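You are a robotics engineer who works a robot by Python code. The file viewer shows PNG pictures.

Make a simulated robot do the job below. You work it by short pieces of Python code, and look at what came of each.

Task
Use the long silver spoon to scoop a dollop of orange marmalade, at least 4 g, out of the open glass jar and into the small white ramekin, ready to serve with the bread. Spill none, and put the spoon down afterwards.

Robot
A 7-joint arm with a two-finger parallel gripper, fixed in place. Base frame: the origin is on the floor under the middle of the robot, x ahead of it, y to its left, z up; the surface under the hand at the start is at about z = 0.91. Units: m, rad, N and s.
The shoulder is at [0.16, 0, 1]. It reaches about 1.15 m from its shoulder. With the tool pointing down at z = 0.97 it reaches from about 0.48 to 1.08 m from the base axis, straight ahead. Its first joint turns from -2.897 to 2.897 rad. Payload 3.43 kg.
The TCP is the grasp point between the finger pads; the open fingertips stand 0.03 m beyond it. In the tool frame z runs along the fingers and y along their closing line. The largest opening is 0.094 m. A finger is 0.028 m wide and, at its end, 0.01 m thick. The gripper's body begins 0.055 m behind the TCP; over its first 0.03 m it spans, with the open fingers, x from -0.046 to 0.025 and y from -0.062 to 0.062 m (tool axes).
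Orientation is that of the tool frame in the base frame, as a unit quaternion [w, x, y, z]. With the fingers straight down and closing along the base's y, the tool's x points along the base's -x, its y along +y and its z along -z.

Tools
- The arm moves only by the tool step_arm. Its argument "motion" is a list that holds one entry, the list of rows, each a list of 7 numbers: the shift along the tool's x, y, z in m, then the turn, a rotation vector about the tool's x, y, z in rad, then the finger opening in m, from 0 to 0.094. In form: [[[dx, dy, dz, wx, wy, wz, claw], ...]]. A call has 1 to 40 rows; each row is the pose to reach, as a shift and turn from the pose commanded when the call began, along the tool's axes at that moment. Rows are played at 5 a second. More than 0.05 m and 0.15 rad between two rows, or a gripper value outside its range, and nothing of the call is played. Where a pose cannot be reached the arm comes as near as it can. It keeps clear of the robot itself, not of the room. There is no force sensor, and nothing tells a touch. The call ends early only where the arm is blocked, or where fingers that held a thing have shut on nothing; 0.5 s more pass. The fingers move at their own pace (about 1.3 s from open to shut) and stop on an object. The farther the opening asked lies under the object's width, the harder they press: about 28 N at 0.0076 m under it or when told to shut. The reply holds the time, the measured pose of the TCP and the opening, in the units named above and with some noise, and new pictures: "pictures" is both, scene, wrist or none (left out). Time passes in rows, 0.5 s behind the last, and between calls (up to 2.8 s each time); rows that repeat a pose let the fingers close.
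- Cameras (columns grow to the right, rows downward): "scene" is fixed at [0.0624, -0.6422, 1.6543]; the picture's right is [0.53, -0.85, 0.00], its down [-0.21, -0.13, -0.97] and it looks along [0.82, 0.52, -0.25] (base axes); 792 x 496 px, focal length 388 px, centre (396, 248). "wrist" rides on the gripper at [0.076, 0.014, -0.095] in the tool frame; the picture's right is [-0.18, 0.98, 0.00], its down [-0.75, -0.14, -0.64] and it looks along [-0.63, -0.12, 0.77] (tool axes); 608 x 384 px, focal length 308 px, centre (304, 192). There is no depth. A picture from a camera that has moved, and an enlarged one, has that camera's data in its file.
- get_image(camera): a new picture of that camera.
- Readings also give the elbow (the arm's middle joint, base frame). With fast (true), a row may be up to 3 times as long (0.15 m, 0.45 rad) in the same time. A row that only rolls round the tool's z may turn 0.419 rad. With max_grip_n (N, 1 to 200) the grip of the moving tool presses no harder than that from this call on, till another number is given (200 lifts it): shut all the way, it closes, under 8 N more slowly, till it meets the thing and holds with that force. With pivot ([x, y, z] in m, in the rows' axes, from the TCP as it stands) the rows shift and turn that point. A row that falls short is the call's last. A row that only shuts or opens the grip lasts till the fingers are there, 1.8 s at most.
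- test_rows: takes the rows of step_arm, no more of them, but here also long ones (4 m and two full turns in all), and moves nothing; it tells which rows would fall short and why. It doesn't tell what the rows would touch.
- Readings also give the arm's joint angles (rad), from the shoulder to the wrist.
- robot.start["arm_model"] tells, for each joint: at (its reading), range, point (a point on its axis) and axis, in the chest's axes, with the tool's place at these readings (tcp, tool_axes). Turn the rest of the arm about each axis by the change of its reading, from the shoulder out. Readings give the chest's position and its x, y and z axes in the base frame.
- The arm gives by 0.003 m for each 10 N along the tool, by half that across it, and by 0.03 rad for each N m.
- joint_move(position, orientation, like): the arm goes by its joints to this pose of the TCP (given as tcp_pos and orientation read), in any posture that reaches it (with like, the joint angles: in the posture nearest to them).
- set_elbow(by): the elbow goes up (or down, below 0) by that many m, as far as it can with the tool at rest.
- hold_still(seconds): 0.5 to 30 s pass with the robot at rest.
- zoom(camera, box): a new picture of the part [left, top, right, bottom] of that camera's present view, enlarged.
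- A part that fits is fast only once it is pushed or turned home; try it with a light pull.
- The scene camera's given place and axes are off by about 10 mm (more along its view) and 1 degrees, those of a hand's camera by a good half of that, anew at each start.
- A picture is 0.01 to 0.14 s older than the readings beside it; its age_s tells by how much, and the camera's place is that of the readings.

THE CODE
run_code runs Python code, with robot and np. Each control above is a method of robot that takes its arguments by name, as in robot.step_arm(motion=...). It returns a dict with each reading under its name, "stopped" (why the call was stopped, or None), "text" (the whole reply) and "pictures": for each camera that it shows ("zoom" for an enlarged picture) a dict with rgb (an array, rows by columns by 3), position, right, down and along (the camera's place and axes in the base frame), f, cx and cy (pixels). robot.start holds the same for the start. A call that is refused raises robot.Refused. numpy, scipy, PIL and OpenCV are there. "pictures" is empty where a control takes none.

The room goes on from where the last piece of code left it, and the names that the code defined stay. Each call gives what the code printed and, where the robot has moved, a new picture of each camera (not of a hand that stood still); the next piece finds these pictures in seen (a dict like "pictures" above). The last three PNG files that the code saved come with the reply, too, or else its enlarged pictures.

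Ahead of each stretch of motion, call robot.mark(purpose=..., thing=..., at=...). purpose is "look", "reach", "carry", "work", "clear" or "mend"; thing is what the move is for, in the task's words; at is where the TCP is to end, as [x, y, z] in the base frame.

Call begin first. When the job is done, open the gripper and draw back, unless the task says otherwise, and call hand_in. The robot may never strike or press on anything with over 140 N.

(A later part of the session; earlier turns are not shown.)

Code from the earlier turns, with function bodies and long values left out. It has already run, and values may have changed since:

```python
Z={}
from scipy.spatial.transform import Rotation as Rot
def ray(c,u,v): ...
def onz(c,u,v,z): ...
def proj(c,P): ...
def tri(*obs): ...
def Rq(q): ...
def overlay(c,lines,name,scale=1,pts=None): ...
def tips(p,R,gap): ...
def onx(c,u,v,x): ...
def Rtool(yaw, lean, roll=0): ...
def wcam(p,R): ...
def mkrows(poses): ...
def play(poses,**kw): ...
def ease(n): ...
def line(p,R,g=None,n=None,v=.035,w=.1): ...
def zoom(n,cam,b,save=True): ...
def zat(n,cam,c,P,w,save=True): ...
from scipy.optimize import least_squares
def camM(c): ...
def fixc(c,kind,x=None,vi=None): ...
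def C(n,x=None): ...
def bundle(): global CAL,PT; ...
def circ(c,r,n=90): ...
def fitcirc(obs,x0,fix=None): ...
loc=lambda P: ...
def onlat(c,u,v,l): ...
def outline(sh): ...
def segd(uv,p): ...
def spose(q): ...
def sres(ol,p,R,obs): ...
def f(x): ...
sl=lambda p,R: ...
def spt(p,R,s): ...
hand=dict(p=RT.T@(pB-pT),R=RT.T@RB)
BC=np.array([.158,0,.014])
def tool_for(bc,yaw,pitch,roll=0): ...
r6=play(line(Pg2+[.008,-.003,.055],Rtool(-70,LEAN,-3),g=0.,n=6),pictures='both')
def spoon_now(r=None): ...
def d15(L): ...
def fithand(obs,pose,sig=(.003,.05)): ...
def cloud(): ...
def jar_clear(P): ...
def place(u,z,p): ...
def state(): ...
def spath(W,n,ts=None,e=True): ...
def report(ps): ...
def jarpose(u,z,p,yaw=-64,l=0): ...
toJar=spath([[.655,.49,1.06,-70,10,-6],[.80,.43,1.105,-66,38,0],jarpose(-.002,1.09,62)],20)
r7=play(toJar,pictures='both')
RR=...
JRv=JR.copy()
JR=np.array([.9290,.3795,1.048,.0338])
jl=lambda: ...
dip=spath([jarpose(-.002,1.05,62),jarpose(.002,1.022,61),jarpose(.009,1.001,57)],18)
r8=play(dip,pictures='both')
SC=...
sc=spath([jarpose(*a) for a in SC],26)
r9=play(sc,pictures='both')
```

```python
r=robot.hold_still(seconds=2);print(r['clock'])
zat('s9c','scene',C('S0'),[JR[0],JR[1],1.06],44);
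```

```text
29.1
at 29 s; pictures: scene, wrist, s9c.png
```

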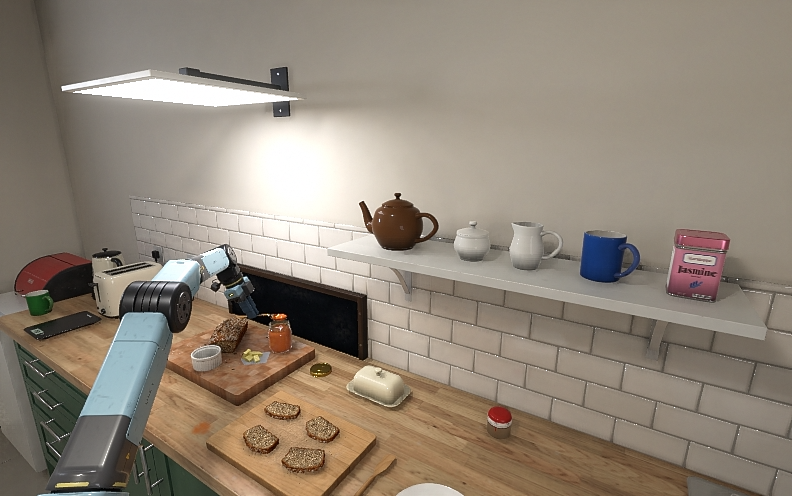

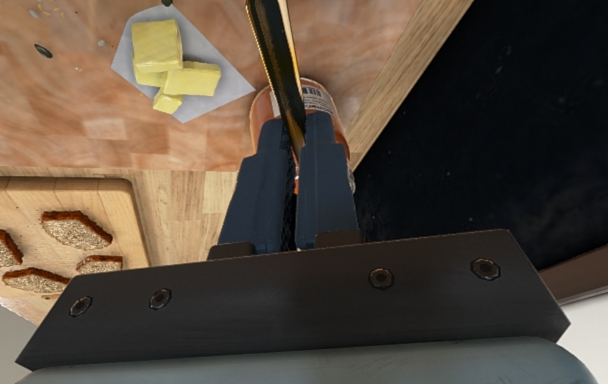

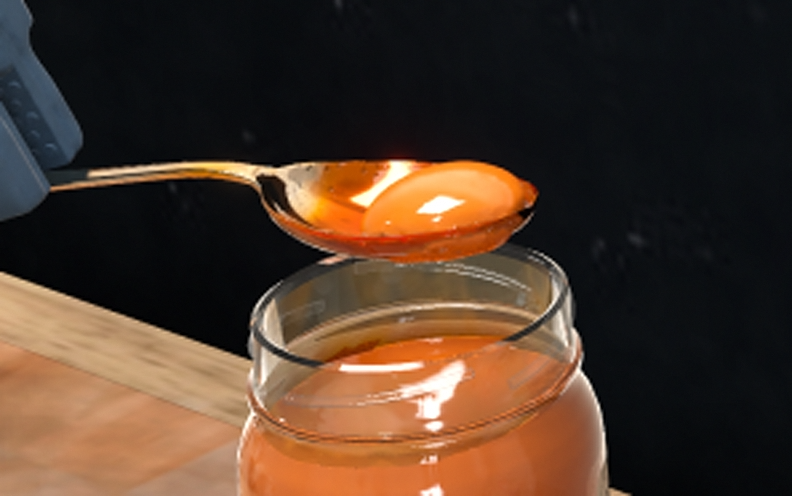

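```python
AM=robot.start['arm_model'];CH=np.array([.1603,-.0003,.9989])
def fk(q):
    R=np.eye(3);t=np.zeros(3);pts=[];ax=[]
    for i in range(7):
        p=np.array(AM['point'][i]);a=np.array(AM['axis'][i]);pts.append(R@p+t+CH);ax.append(R@a)
        Ri=Rot.from_rotvec(a*(q[i]-AM['at'][i])).as_matrix();t=t+R@(p-Ri@p);R=R@Ri
    return R@np.array(AM['tcp'])+t+CH,R@np.array(AM['tool_axes']).T,np.array(pts),np.array(ax)
def track(q,ps):
    q=np.array(q,float);Q=[]
    for p,R,g in ps:
        for _ in range(4):
            tp,tR,pts,ax=fk(q);J=np.vstack([np.cross(ax,tp-pts).T,ax.T])
            q+=np.linalg.pinv(J)@np.concatenate([p-tp,Rot.from_matrix(R@tR.T).as_rotvec()])
        Q.append(q.copy())
    return np.array(Q)
print(track(r8['joint angles'],sc)[-1],r9['joint angles']);print(track(r6['joint angles'],toJar)[-1],r7['joint angles'])
def los(q,P):
    tp,tR,pts,ax=fk(q);c=C('S0')['position'];d=(P-c)/np.linalg.norm(P-c);out=[]
    for a,b in [(pts[1],pts[3]),(pts[3]-ax[3]*.04,pts[3]+ax[3]*.04),(pts[3],pts[5]),(pts[5],tp)]:
        X=a+(b-a)*np.linspace(0,1,50)[:,None];out.append(np.linalg.norm(np.cross(X-c,d),axis=1).min())
    return np.array(out)
print('ref (just visible)',los(r8['joint angles'],np.array([.912,.41,1.06])))
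def rampose(u,z,p,yaw,roll=0):
    # u,z: place of the spoon's tip relative to the ramekin's axis
    a=np.radians(yaw);Rs=Rot.from_euler('ZYX',[yaw,p,roll],degrees=True).as_matrix()
    return np.concatenate([np.array([RR[0]+u*np.cos(a),RR[1]+u*np.sin(a),z])-Rs[:,0]*.032,[yaw,p,roll]])
for yaw in (-110,-90,-64,-45,-30,-15,0):
    ps=spath([rampose(.02,1.06,0,yaw),rampose(.008,1.0,45,yaw),rampose(0,.98,95,yaw)],40)
    Q=track(r9['joint angles'],ps);print(yaw,Q[-1].round(2),'los',los(Q[-1],np.array([RR[0],RR[1],.99])),'wrist',fk(Q[-1])[2][5])
```

```text
[-0.6337  0.8331  0.0705  0.8778 -0.4385  1.3746  1.8609] [-0.625, 0.831, 0.087, 0.874, -0.45, 1.381, 1.862]
[-0.1076  0.8438  0.5699  0.8315  0.3063  1.3635  1.6261] [-0.106, 0.84, 0.571, 0.831, 0.304, 1.365, 1.63]
ref (just visible) [0.0676 0.0301 0.0565 0.0328]
-110 [ 0.37  0.78  1.32  2.04  0.1  -0.38  2.25] los [0.0474 0.1011 0.0478 0.0478] wrist [0.6136 0.2975 1.1597]
-90 [0.44 1.01 1.45 1.91 0.71 0.05 1.33] los [0.1338 0.1566 0.0985 0.0857] wrist [0.6895 0.2716 1.1597]
-64 [0.2  0.81 0.97 1.62 0.88 0.86 1.17] los [0.0428 0.1064 0.1146 0.0969] wrist [0.793  0.2791 1.1597]
-45 [0.04 0.88 0.82 1.36 0.75 1.27 1.21] los [0.0381 0.1025 0.1097 0.1025] wrist [0.8611 0.3133 1.1597]
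-30 [-0.09  0.97  0.75  1.13  0.66  1.58  1.23] los [0.0399 0.0903 0.0995 0.1067] wrist [0.9047 0.3549 1.1597]
-15 [-0.22  1.07  0.72  0.86  0.59  1.9   1.24] los [0.039  0.0653 0.0768 0.1104] wrist [0.9361 0.4063 1.1597]
0 [-0.38  1.22  0.71  0.49  0.54  2.25  1.28] los [0.0323 0.0155 0.0357 0.1134] wrist [0.9531 0.4641 1.1597]
at 29 s; pictures: none, as the robot has not moved
```

```python
YR=-80
for p in (60,75,85,95,105):
    ps=spath([rampose(.02,1.04,0,YR),rampose(.008,1.0,45,YR),rampose(0,.98,p,YR)],40)
    Q=track(r9['joint angles'],ps);print(p,Q[-1].round(2),'los',los(Q[-1],np.array([RR[0],RR[1],.99])),'elbow',fk(Q[-1])[2][3])
print('loaf seed',tri((C('s1b'),470,168),(C('w1b'),239,373)))
end=rampose(.017,1.032,0,YR)
ps=spath([[.84,.432,1.076,-70,0,0],[.765,.483,1.064,-77,0,0],end],18)
report(ps)
robot.mark(purpose='carry',thing='dollop of orange marmalade',at=[float(x) for x in ps[-1][0]])
r10=play(ps,pictures='both')
rl=lambda:[circ(RR[:3],RR[3])]
zat('s10','scene',C('S0'),[RR[0],RR[1],1.005],80,save=False)
overlay(C('s10'),sl(*spoon_now())+rl(),'o1.png',1.5)
```

```text
60 [-0.26  0.54  0.56  1.56  0.37  0.64  1.9 ] los [0.1074 0.137  0.1602 0.1191] elbow [0.4319 0.095  1.4091]
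75 [0.05 0.6  0.86 1.68 0.66 0.52 1.57] los [0.0484 0.1065 0.1168 0.1105] elbow [0.4658 0.0178 1.3956]
85 [0.23 0.71 1.07 1.75 0.81 0.46 1.35] los [0.0115 0.1023 0.1029 0.1023] elbow [ 0.5011 -0.0429  1.3636]
95 [0.37 0.88 1.25 1.81 0.91 0.4  1.15] los [0.0858 0.1198 0.1327 0.0924] elbow [ 0.5415 -0.1056  1.306 ]
105 [0.46 1.09 1.39 1.85 0.97 0.35 0.97] los [0.1639 0.1858 0.1368 0.082 ] elbow [ 0.5776 -0.1596  1.2246]
loaf seed (array([0.8291, 0.5684, 1.0091]), [np.float64(0.0007462689220384627), np.float64(0.0007462689220384462)])
wrist dist max 0.8870134117145492 x max 0.8203659504957729 y min 0.5187484840371717
step max 0.019891577528872 0.030450176972121462
jar clear [ 17.5  15.6  13.4  12.7  16.2  25.1  38.9  56.3  75.3  95.  114.3 132.1 147.7 160.1 169.8 177.2 182.  183.7]
t 33.2 stopped None tcp [0.703, 0.608, 1.056] err [ 0.0018 -0.0007  0.0025] [-0.     -0.0042 -0.0018] gap 0.0088 q [-0.904, 0.831, 0.059, 0.967, -0.407, 1.492, 2.4]
at 34 s; pictures: scene, wrist, o1.png
```

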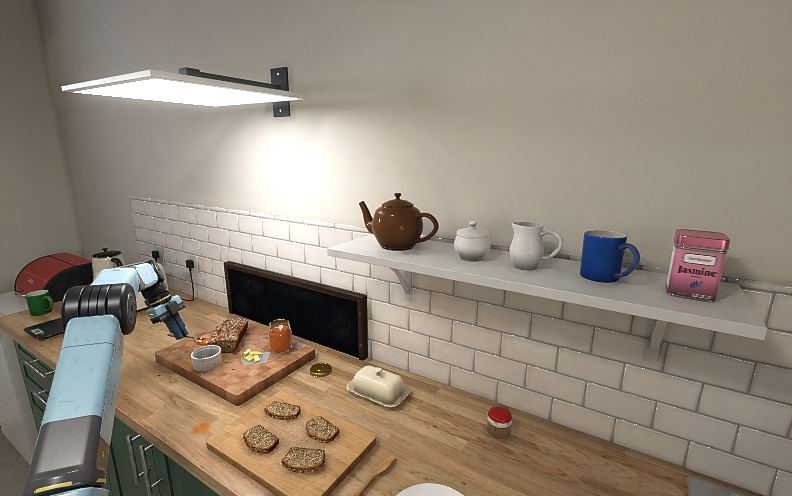

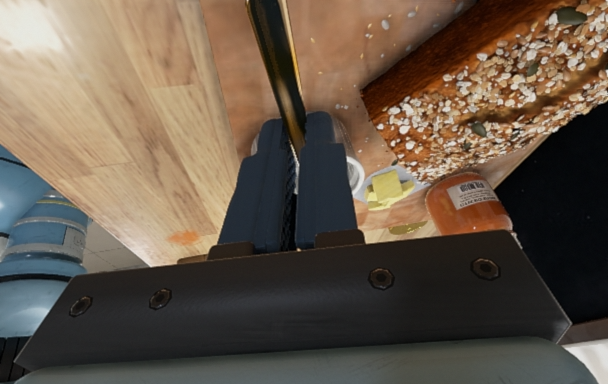

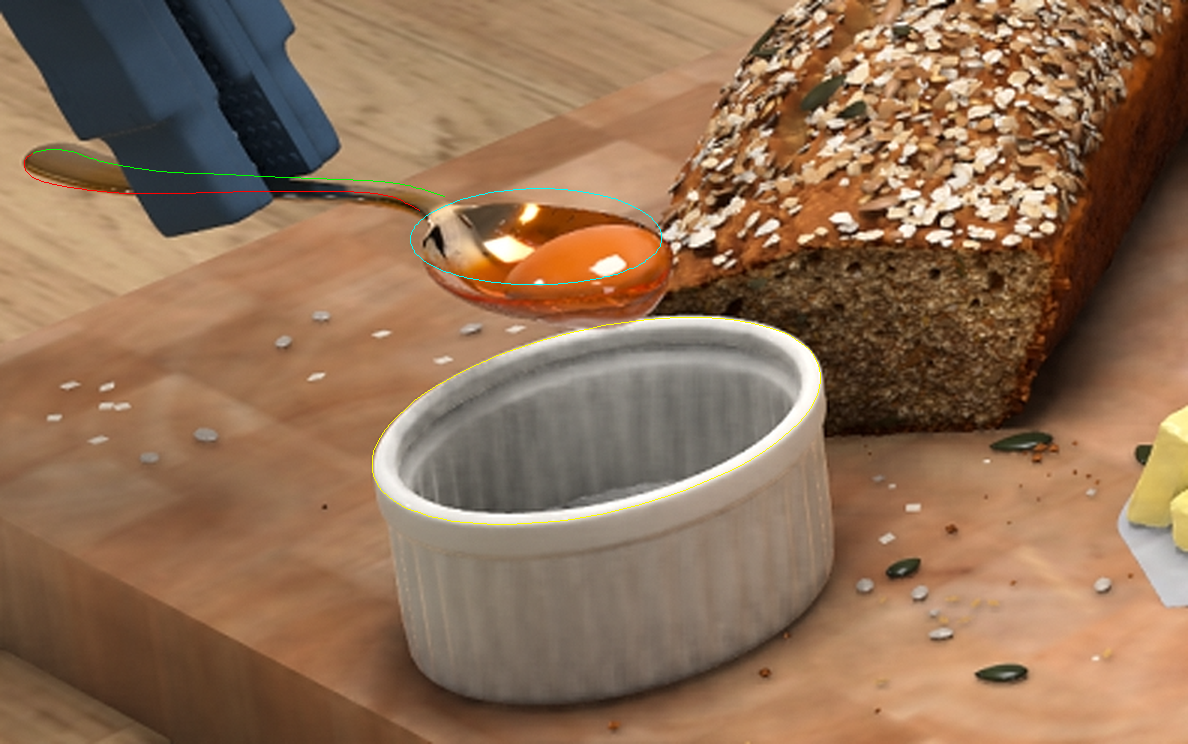

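```python
ps=spath([rampose(.012,1.010,25,YR),rampose(.006,.995,55,YR),rampose(0.,.988,100,YR)],26,ts=[0,25,55,100])
report(ps);print(robot.test_rows(motion=[mkrows(ps)])['text'])
Q=track(r10['joint angles'],ps);print(np.abs(np.diff(Q,axis=0)).max(0)*5,Q[-1])
robot.mark(purpose='work',thing='dollop of orange marmalade',at=[float(x) for x in ps[-1][0]])
r11=play(ps,pictures='both')
zat('s11','scene',C('S0'),[RR[0],RR[1],1.005],80,save=False)
overlay(C('s11'),[],'o1.png',1.5)
zoom('w11','wrist',[170,110,440,280]);
```

```text
wrist dist max 0.8711312001931326 x max 0.7321363898220552 y min 0.25431113354971646
step max 0.011161192107261178 0.10049346853767997
jar clear [183.8 183.8 184.  184.2 184.5 184.8 185.3 185.9 186.5 187.  187.3 187.6 187.9 188.1 188.2 188.  187.5 186.7 185.7 184.5 179.8 175.5 172.2 169.7
 168.2 167.7]
every row is in reach
[0.5404 0.3133 0.5343 0.2784 0.5557 0.3941 0.5974] [0.4233 0.9718 1.3309 1.8282 0.9399 0.3806 1.0819]
t 39.4 stopped None tcp [0.7288, 0.4559, 1.1109] err [ 0.0006 -0.0001  0.0001] [ 0.002  -0.0024 -0.0023] gap 0.0088 q [0.426, 0.962, 1.328, 1.831, 0.96, 0.384, 1.066]
at 41 s; pictures: scene, wrist, o1.png, w11.png
```

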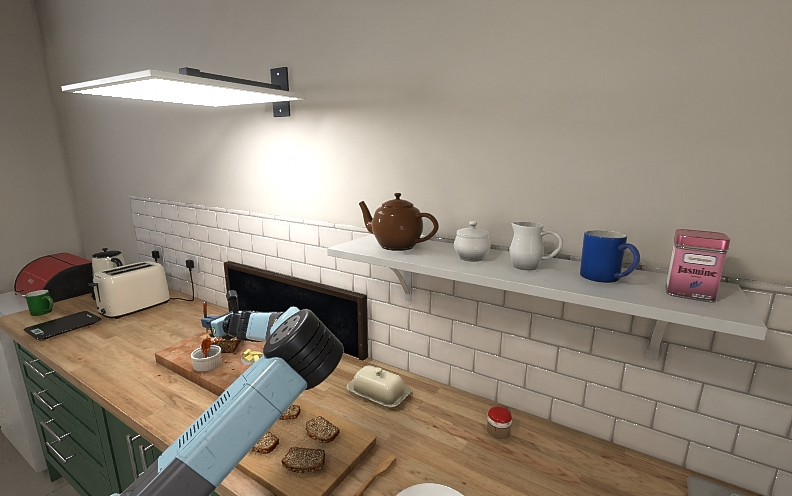

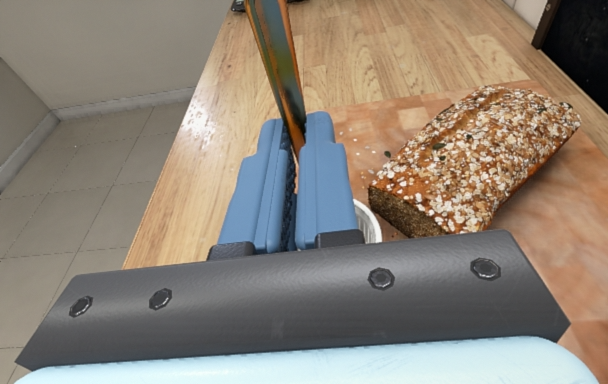

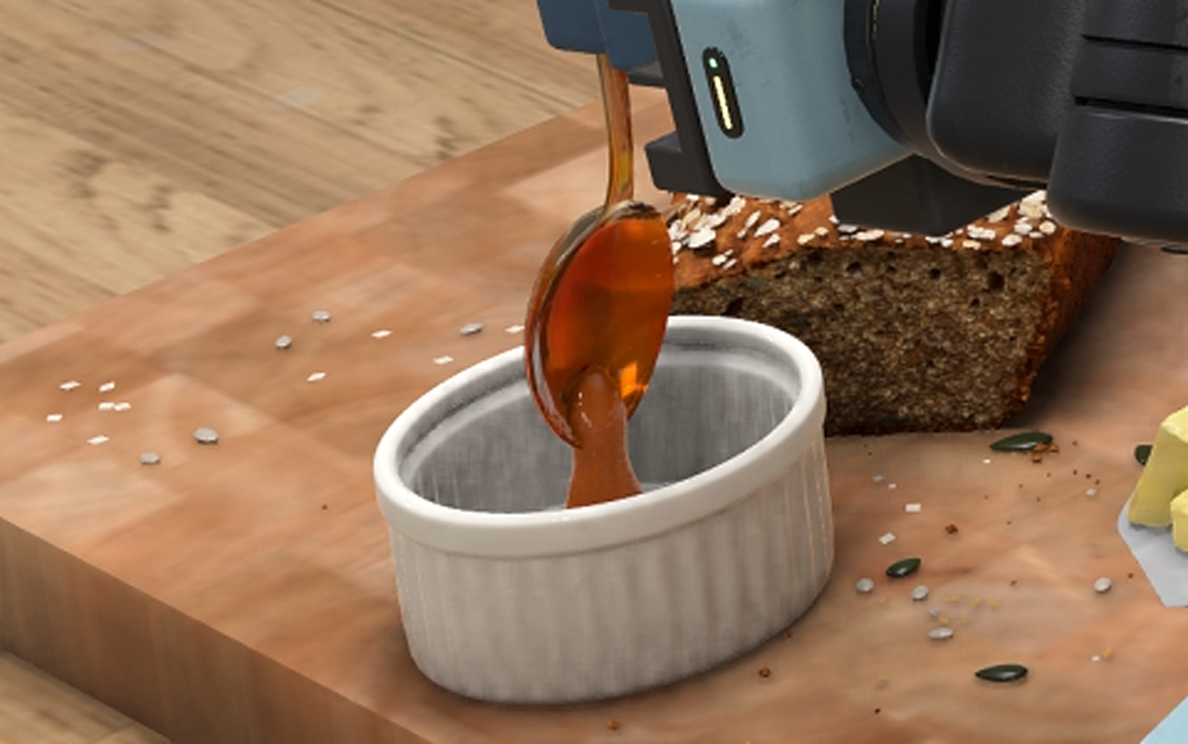

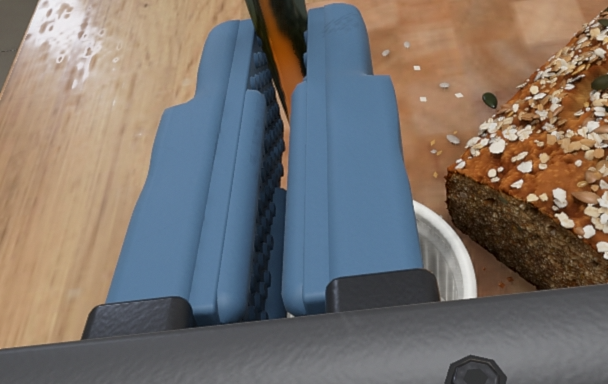

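```python
zat('s11a','scene',C('S0'),[RR[0],RR[1],1.0],64)
r=robot.hold_still(seconds=3);print(r['clock'])
zat('s11b','scene',C('S0'),[RR[0],RR[1],1.0],64);
```

```text
44.1
at 44 s; pictures: scene, wrist, s11a.png, s11b.png
```

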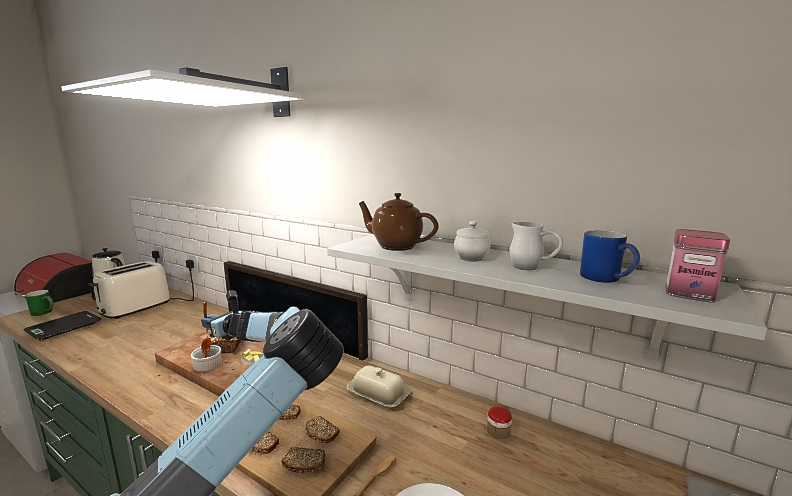

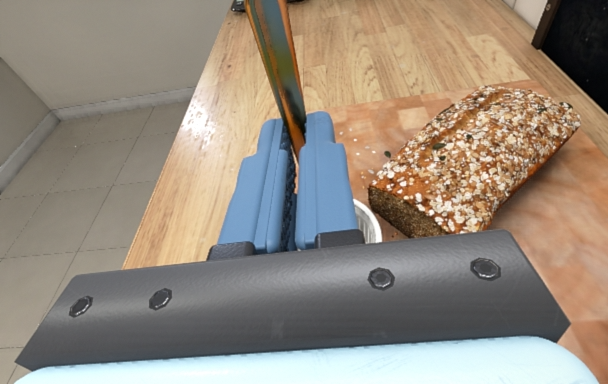

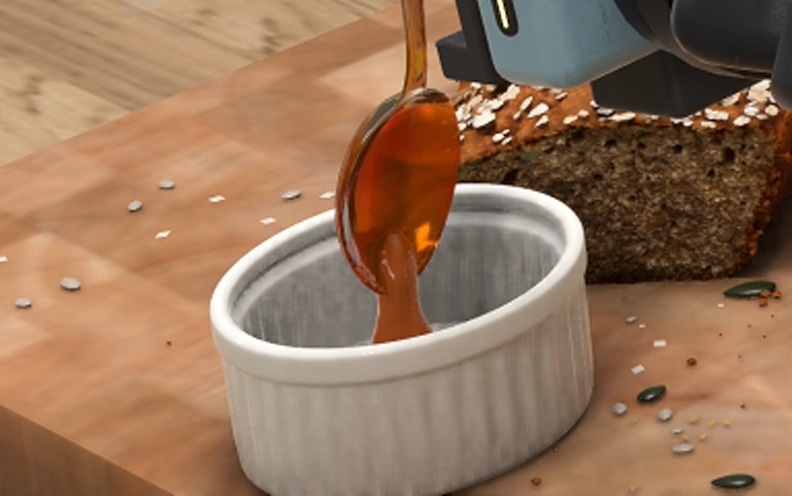

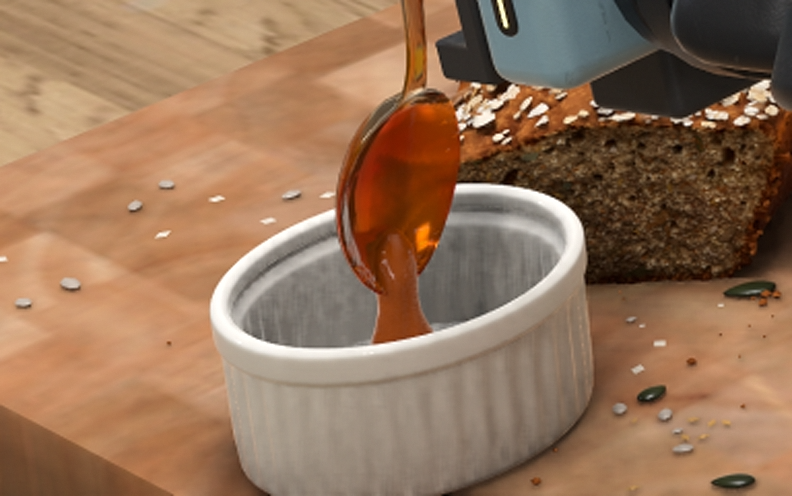

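```python
ps=spath([rampose(-.002,1.025,100,YR)],9)
robot.mark(purpose='work',thing='dollop of orange marmalade',at=[float(x) for x in ps[-1][0]])
r12=play(ps,pictures='both')
zat('s12','scene',C('S0'),[RR[0],RR[1],1.015],70,save=False);overlay(C('s12'),[],'o1.png',1.5)
```

```text
t 46.4 stopped None tcp [0.7294, 0.456, 1.1475] err [ 0.0016 -0.002  -0.0003] [ 0.001  -0.0015 -0.0034] gap 0.0088 q [0.422, 0.876, 1.311, 1.801, 0.993, 0.44, 1.115]
at 46 s; pictures: scene, wrist, o1.png
```

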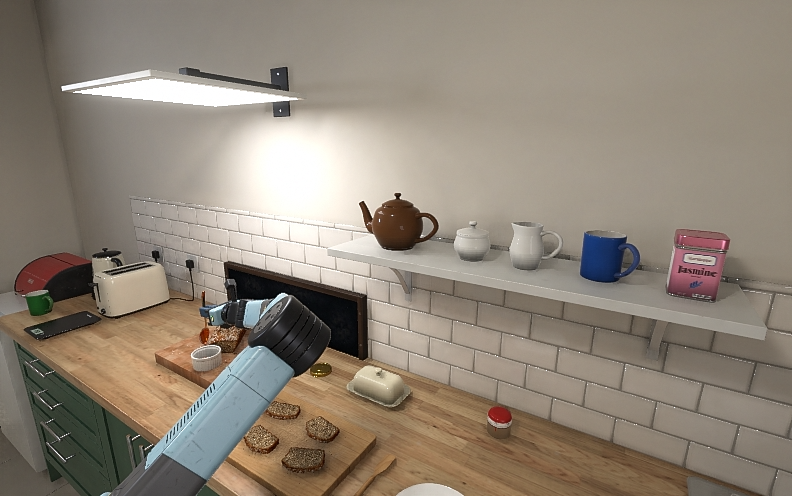

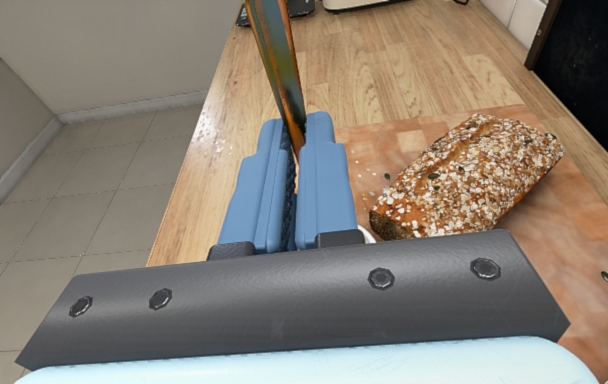

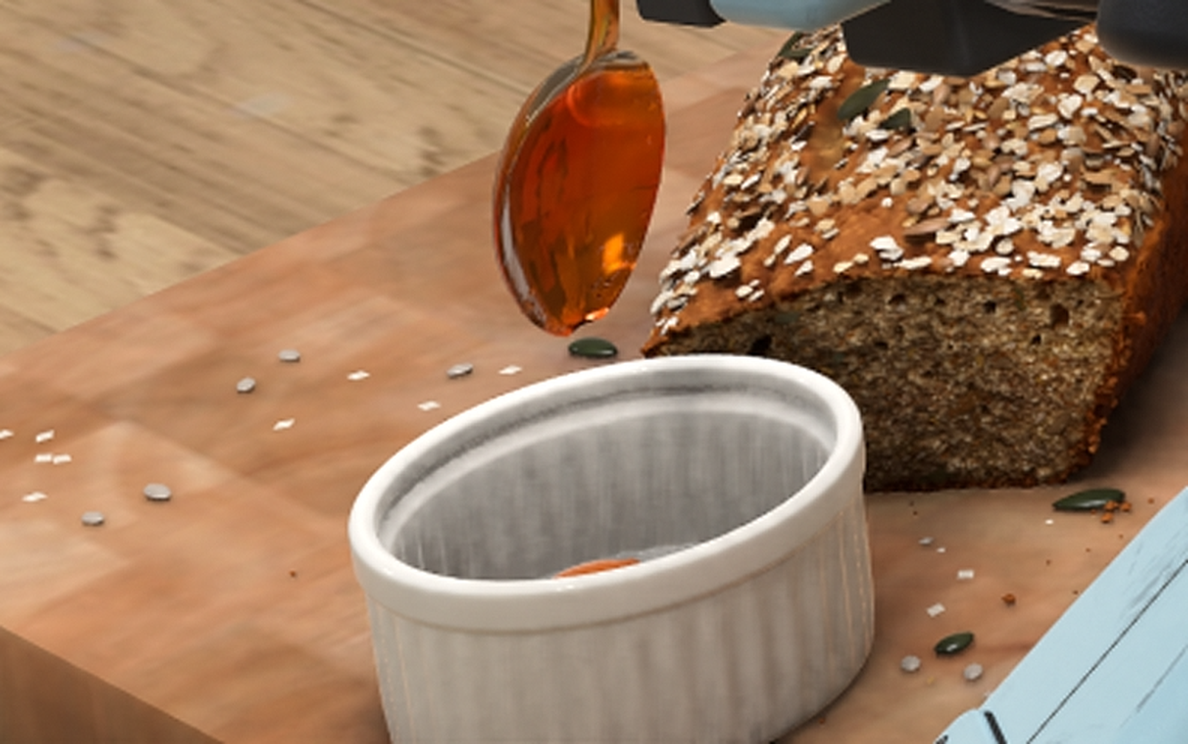

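```python
for x in ([.645,.51,1.05,-78,35,0],[.635,.515,1.04,-78,35,0],[.63,.52,1.04,-78,30,0]):
    p,R=tool_for(x[:3],*x[3:]);c=fixc(wcam(p,R),'w');print(x,c['position'],proj(c,np.array([[RR[0],RR[1],.96],[RR[0],RR[1],.996],[RR[0]-.025,RR[1],.956]])).round().tolist())
ps=spath([[.715,.507,1.056,-80,72,0],[.642,.512,1.048,-78,35,0]],19,ts=[0,28,65])
report(ps)
pd,Rd=tool_for([.561,.530,.9245],-75,0,-5);print(pd)
robot.mark(purpose='carry',thing='long silver spoon',at=[float(x) for x in pd])
r13=play(ps,pictures='both')
Z['W13']=r13['pictures']['wrist']
zat('w13','wrist',C('W13'),[RR[0],RR[1],.975],170,save=False);overlay(C('w13'),rl(),'o2.png',2)
zat('s13','scene',C('S0'),[.66,.53,1.03],100,save=False);overlay(C('s13'),sl(*spoon_now()),'o1.png',1.5)
```

```text
[0.645, 0.51, 1.05, -78, 35, 0] [0.6197 0.6201 1.2354] [[391.0, 185.0], [404.0, 201.0], [365.0, 185.0]]
[0.635, 0.515, 1.04, -78, 35, 0] [0.6097 0.6251 1.2254] [[404.0, 193.0], [419.0, 210.0], [377.0, 193.0]]
[0.63, 0.52, 1.04, -78, 30, 0] [0.6014 0.6455 1.2149] [[406.0, 190.0], [422.0, 209.0], [380.0, 190.0]]
wrist dist max 0.7534458297534026 x max 0.7295929033144589 y min 0.2562772556392573
step max 0.014901089495209931 0.11954210366935127
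jar clear [184.7 185.6 186.2 186.9 187.6 188.9 191.4 194.5 197.6 202.  208.  215.3 223.3 231.6 239.5 246.4 251.9 255.5 256.7]
[0.5336 0.6225 0.9463]
t 50.5 stopped None tcp [0.6251, 0.5765, 1.1228] err [0.0013 0.0002 0.0018] [ 0.0012  0.0025 -0.    ] gap 0.0088 q [-0.651, 0.459, 0.304, 1.475, -0.045, 0.942, 2.327]
at 51 s; pictures: scene, wrist, o2.png, o1.png
```

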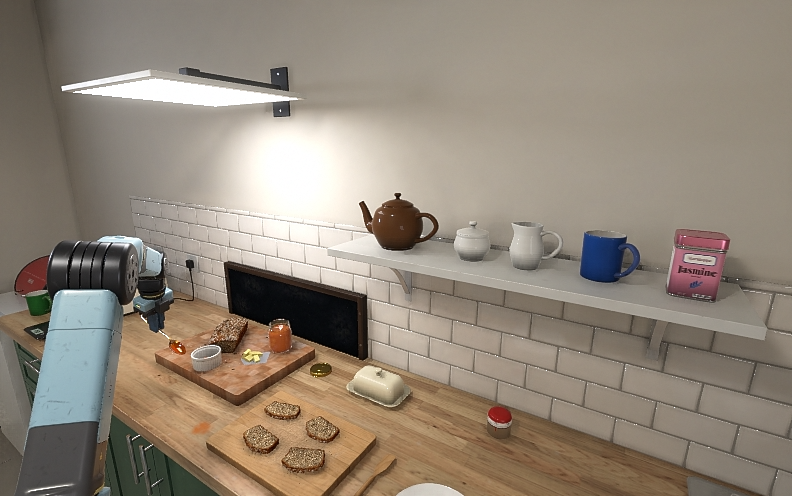

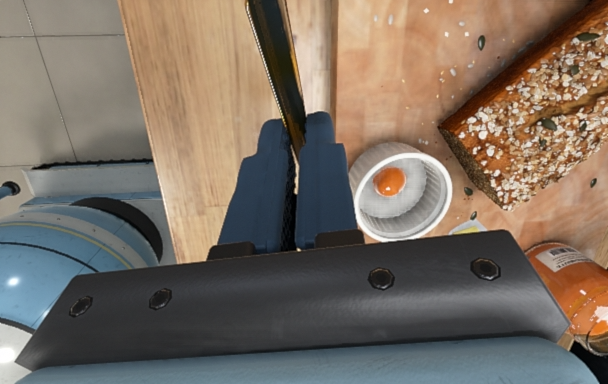

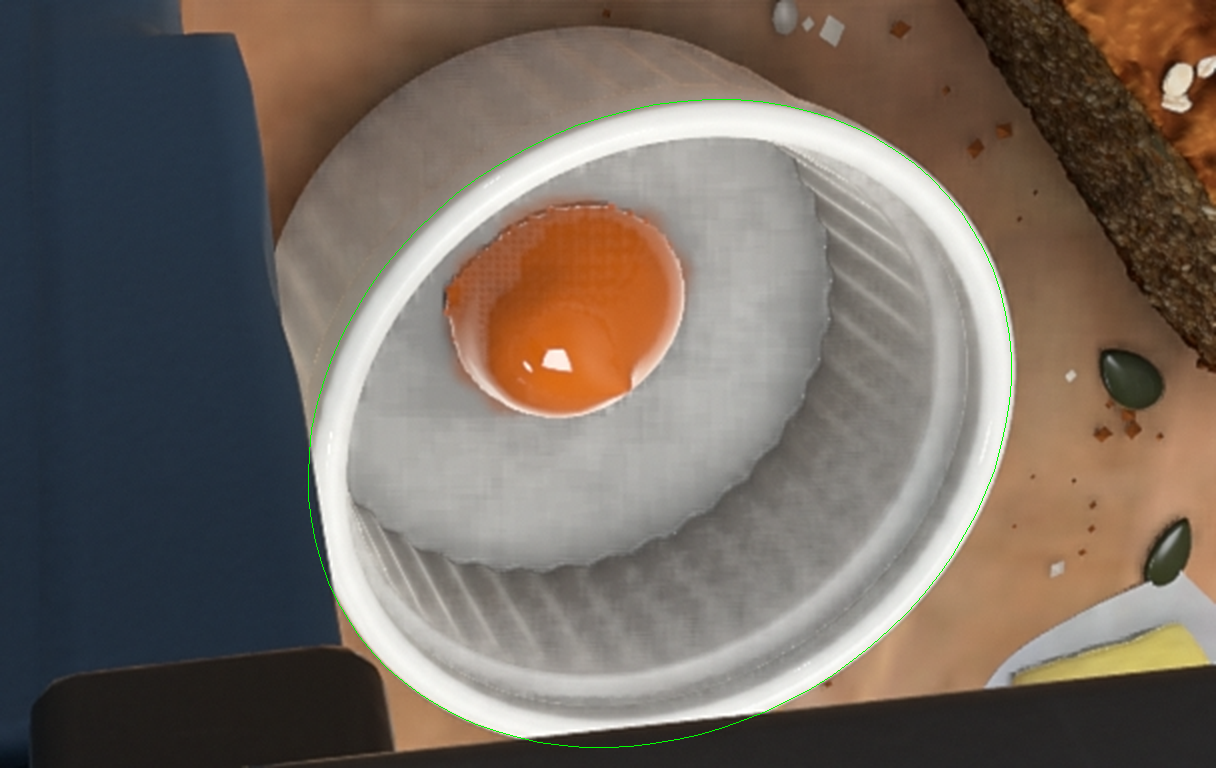

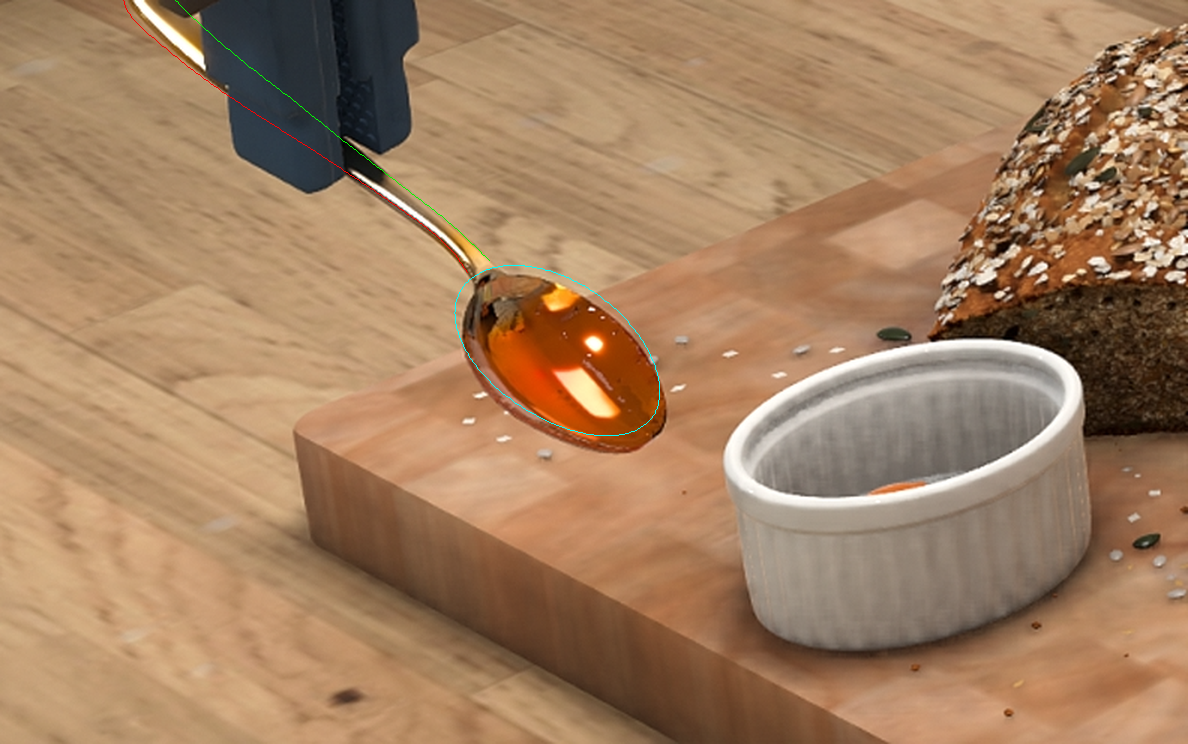

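```python
d2=lambda L:[(u/2,v/2) for u,v in L]
FL=fitcirc([('w13',d2([(356,505),(420,550),(530,571),(640,550),(740,480),(805,395),(831,300),(815,200)])),('w1ram',[(185,228),(240,241),(300,229),(350,199),(385,155)]),('ram',[(325,253),(360,243),(395,237)])],[RR[0],RR[1],.957,.037],fix=RR[:2])
sil=d2([(445,300),(465,262),(520,220),(580,203),(630,212),(670,245),(685,295),(672,345),(632,392),(560,418),(500,403),(462,360)])
c=C('w13');B=np.array([onz(c,u,v,FL[2]+.001) for u,v in sil])
s=least_squares(lambda x:np.linalg.norm(B[:7,:2]-x[:2],axis=1)-x[2],[RR[0],RR[1],.016],x_scale=.001);print('base',s.x,np.linalg.norm(B[:,:2]-s.x[:2],axis=1))
s_all=least_squares(lambda x:np.linalg.norm(B[:,:2]-x[:2],axis=1)-x[2],[RR[0],RR[1],.016],x_scale=.001);print('all',s_all.x)
cx,cy,Rb=s_all.x
top=d15([(560,574),(580,563),(605,558),(635,560)])
for name,pf in dict(cone=lambda r:1-r,parab=lambda r:1-r*r,ellips=lambda r:np.sqrt(1-r*r),bell=lambda r:np.cos(r*np.pi/2)**1.3).items():
    Hs=[]
    for u,v in top:
        p,d=ray(C('s12'),u,v);X=p+d*np.linspace(1.3,1.6,3000)[:,None];rr=np.hypot(X[:,0]-cx,X[:,1]-cy)/Rb;m=rr<.98
        Hs.append(((X[m,2]-FL[2])/pf(rr[m])).min())
    r_=np.linspace(0,1,500);V=np.min(Hs)*2*np.pi*Rb**2*np.mean(pf(r_)*r_)*1e6
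    print(name,np.round(np.array(Hs)*1e3,1),'ml',V.round(2),'g',(V*1.33).round(2))
zat('w13b','wrist',C('W13'),[cx,cy,.963],70);zat('s13b','scene',C('S0'),[cx,cy,.975],36);
```

```text
[0.725  0.4997 0.956  0.0387] rms 0.6456515777538638
base [0.7248 0.5012 0.0177] [0.0177 0.0177 0.0173 0.0177 0.0178 0.0178 0.0175 0.0167 0.0159 0.015  0.0145 0.015 ]
all [0.7251 0.5028 0.0166]
cone [35.6 26.3 19.2 21.4] ml 5.52 g 7.34
parab [22.8 19.4 17.2 16.4] ml 7.07 g 9.41
ellips [18.3 17.4 16.2 14.7] ml 8.45 g 11.24
bell [28.1 21.1 17.7 17.5] ml 6.0 g 7.98
at 51 s; pictures: w13b.png, s13b.png
```

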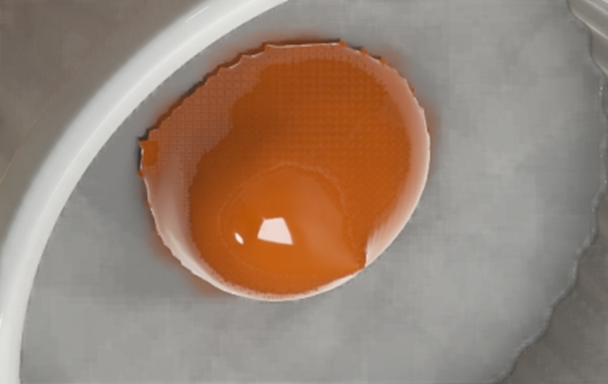

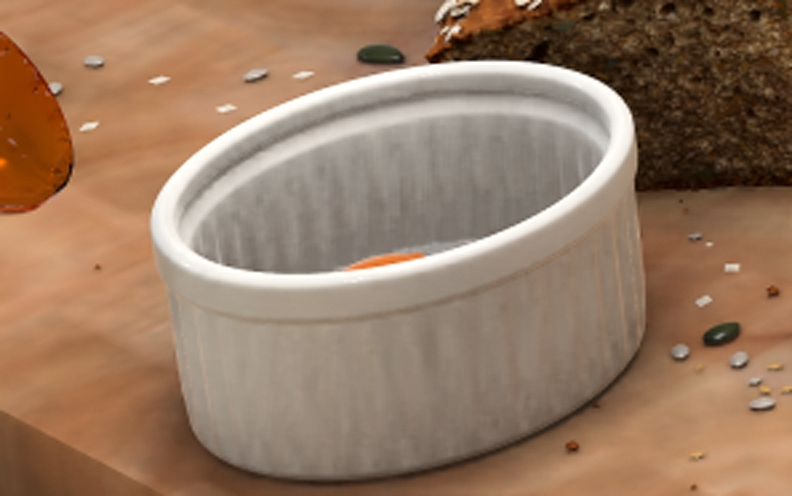

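```python
Rd=Rtool(-73,20,4)
a=np.radians(-75.5);cn=np.array([.518+.056*np.cos(a),.686+.056*np.sin(a),.9118])
pd=cn-Rd@np.array([.014,0,.03])
xe=np.concatenate([pd+Rd@(hand['p']+hand['R']@BC),Rot.from_matrix(Rd@hand['R']).as_euler('ZYX',degrees=True)]);print(pd,xe)
ps=spath([xe+[.012,-.003,.045,0,6,0],xe+[0,0,.012,0,0,0],xe],17,ts=[0,.55,.85,1])
ps[-1]=(pd,Rd,0.);report(ps)
robot.mark(purpose='carry',thing='long silver spoon',at=[float(x) for x in pd])
r14=play(ps,pictures='both')
zoom('s14','scene',[95,360,185,416],save=False);overlay(C('s14'),sl(*spoon_now()),'o1.png',1.5)
```

```text
[0.5307 0.6283 0.9447] [  0.5582   0.5359   0.9225 -75.0628   0.2471  -4.5453]
wrist dist max 0.7840950565905903 x max 0.6019133384315356 y min 0.5235384294948103
step max 0.022531609630343584 0.07670262771345038
jar clear [258.5 263.5 271.1 280.7 291.4 302.3 312.4 321.  327.5 332.6 337.1 340.  341.1 341.6 341.9 342.1 342.2]
t 54.2 stopped None tcp [0.5341, 0.6278, 0.9448] err [ 0.0034 -0.0005  0.0001] [-0.0031 -0.0034 -0.0028] gap 0.0088 q [-1.023, 0.756, 0.154, 1.372, -0.407, 1.274, 2.608]
at 54 s; pictures: scene, wrist, o1.png
```

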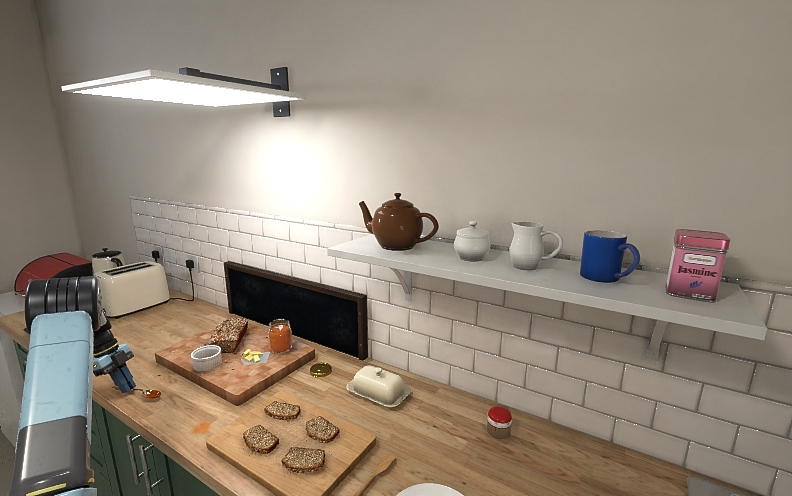

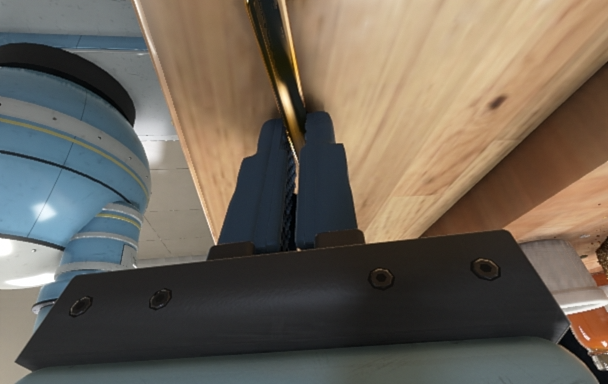

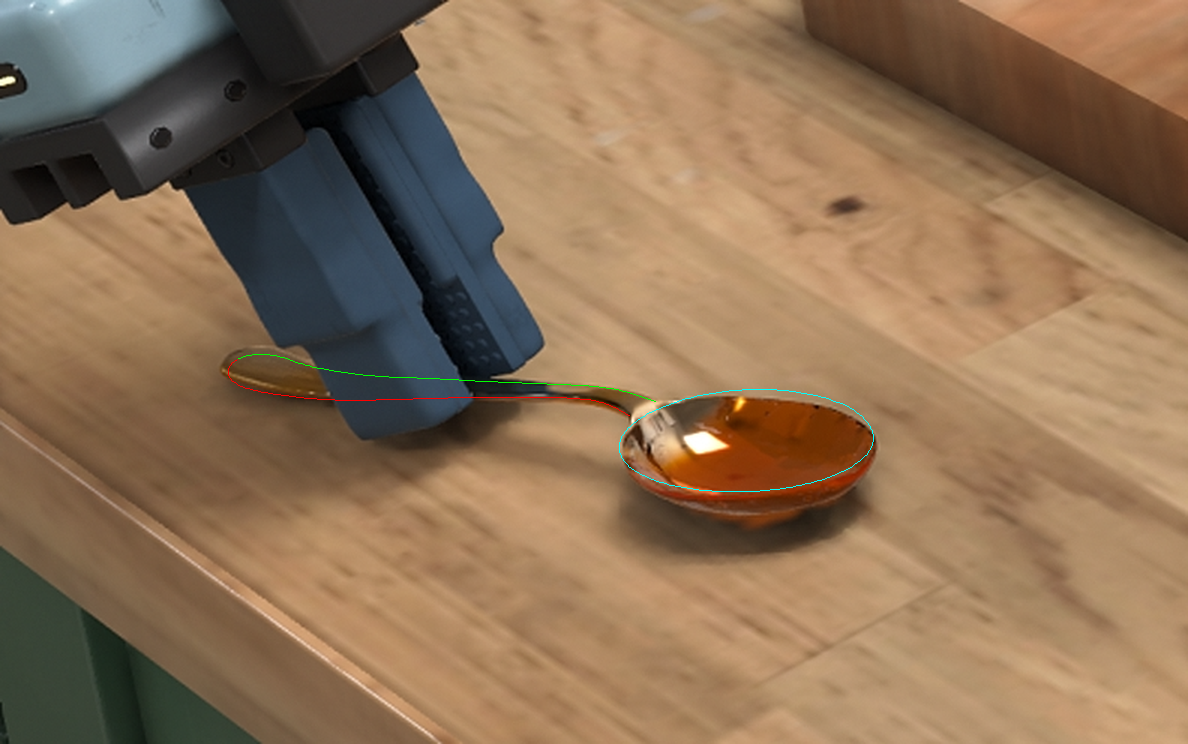

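```python
pe=pd+np.array([0.,.02,.17])
robot.mark(purpose='clear',thing='long silver spoon',at=[float(x) for x in pe])
ps=[(pd,Rd,.03)]+[(p,R,float(np.interp(p[2]-pd[2],[.005,.08],[.03,.094]))) for p,R,g in line(pe,Rd,n=10)]
r15=play(ps,pictures='both')
zoom('s15','scene',[95,360,185,416]);zoom('s15b','scene',[140,300,340,425]);zoom('w15','wrist',[170,0,470,190]);
```

```text
t 57.3 stopped None tcp [0.5307, 0.6481, 1.1145] err [ 0.     -0.0002 -0.0002] [-0.0004 -0.0004 -0.0046] gap 0.0942 q [-1.037, 0.684, 0.173, 1.105, -0.38, 1.597, 2.51]
at 57 s; pictures: scene, wrist, s15.png, s15b.png, w15.png
```

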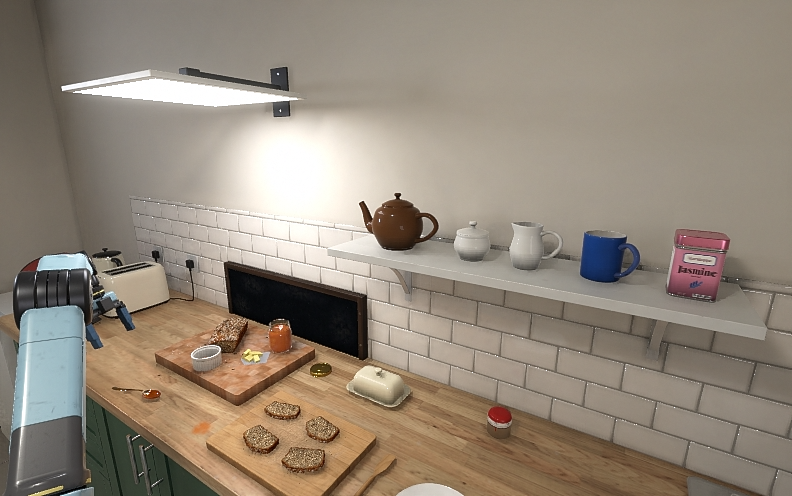

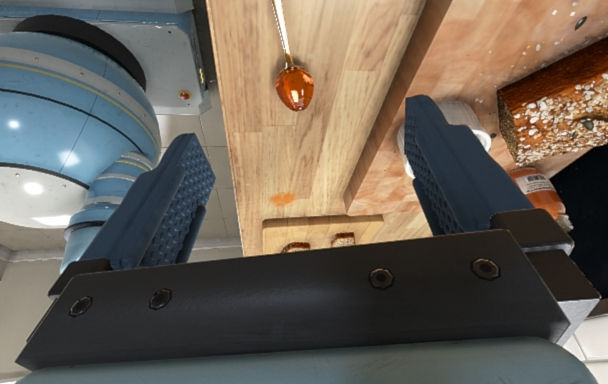

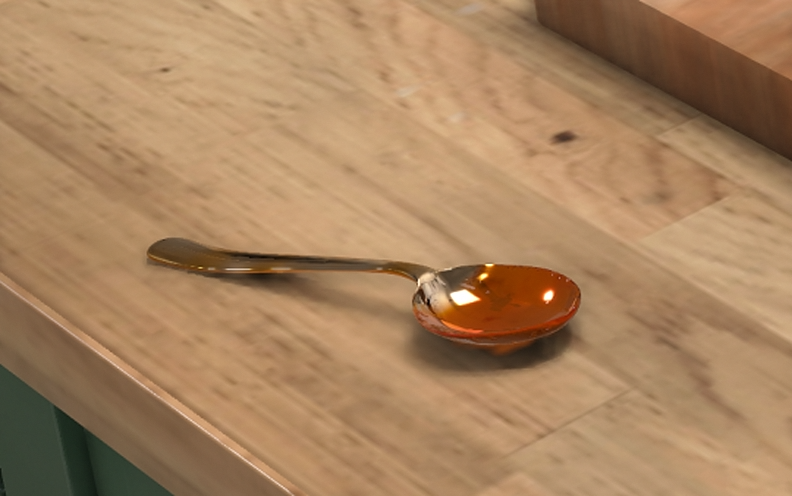

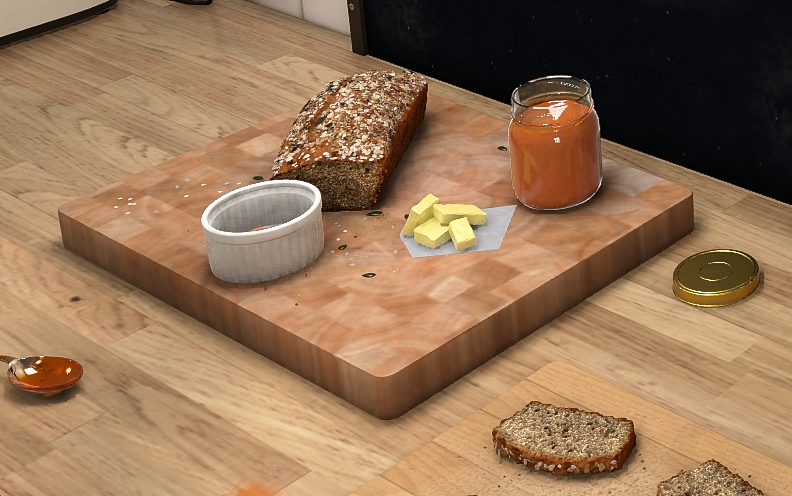

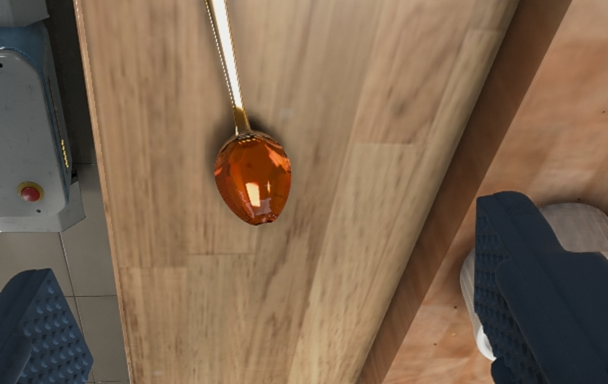

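Request:
hand_in()

```text
Handed in.
```

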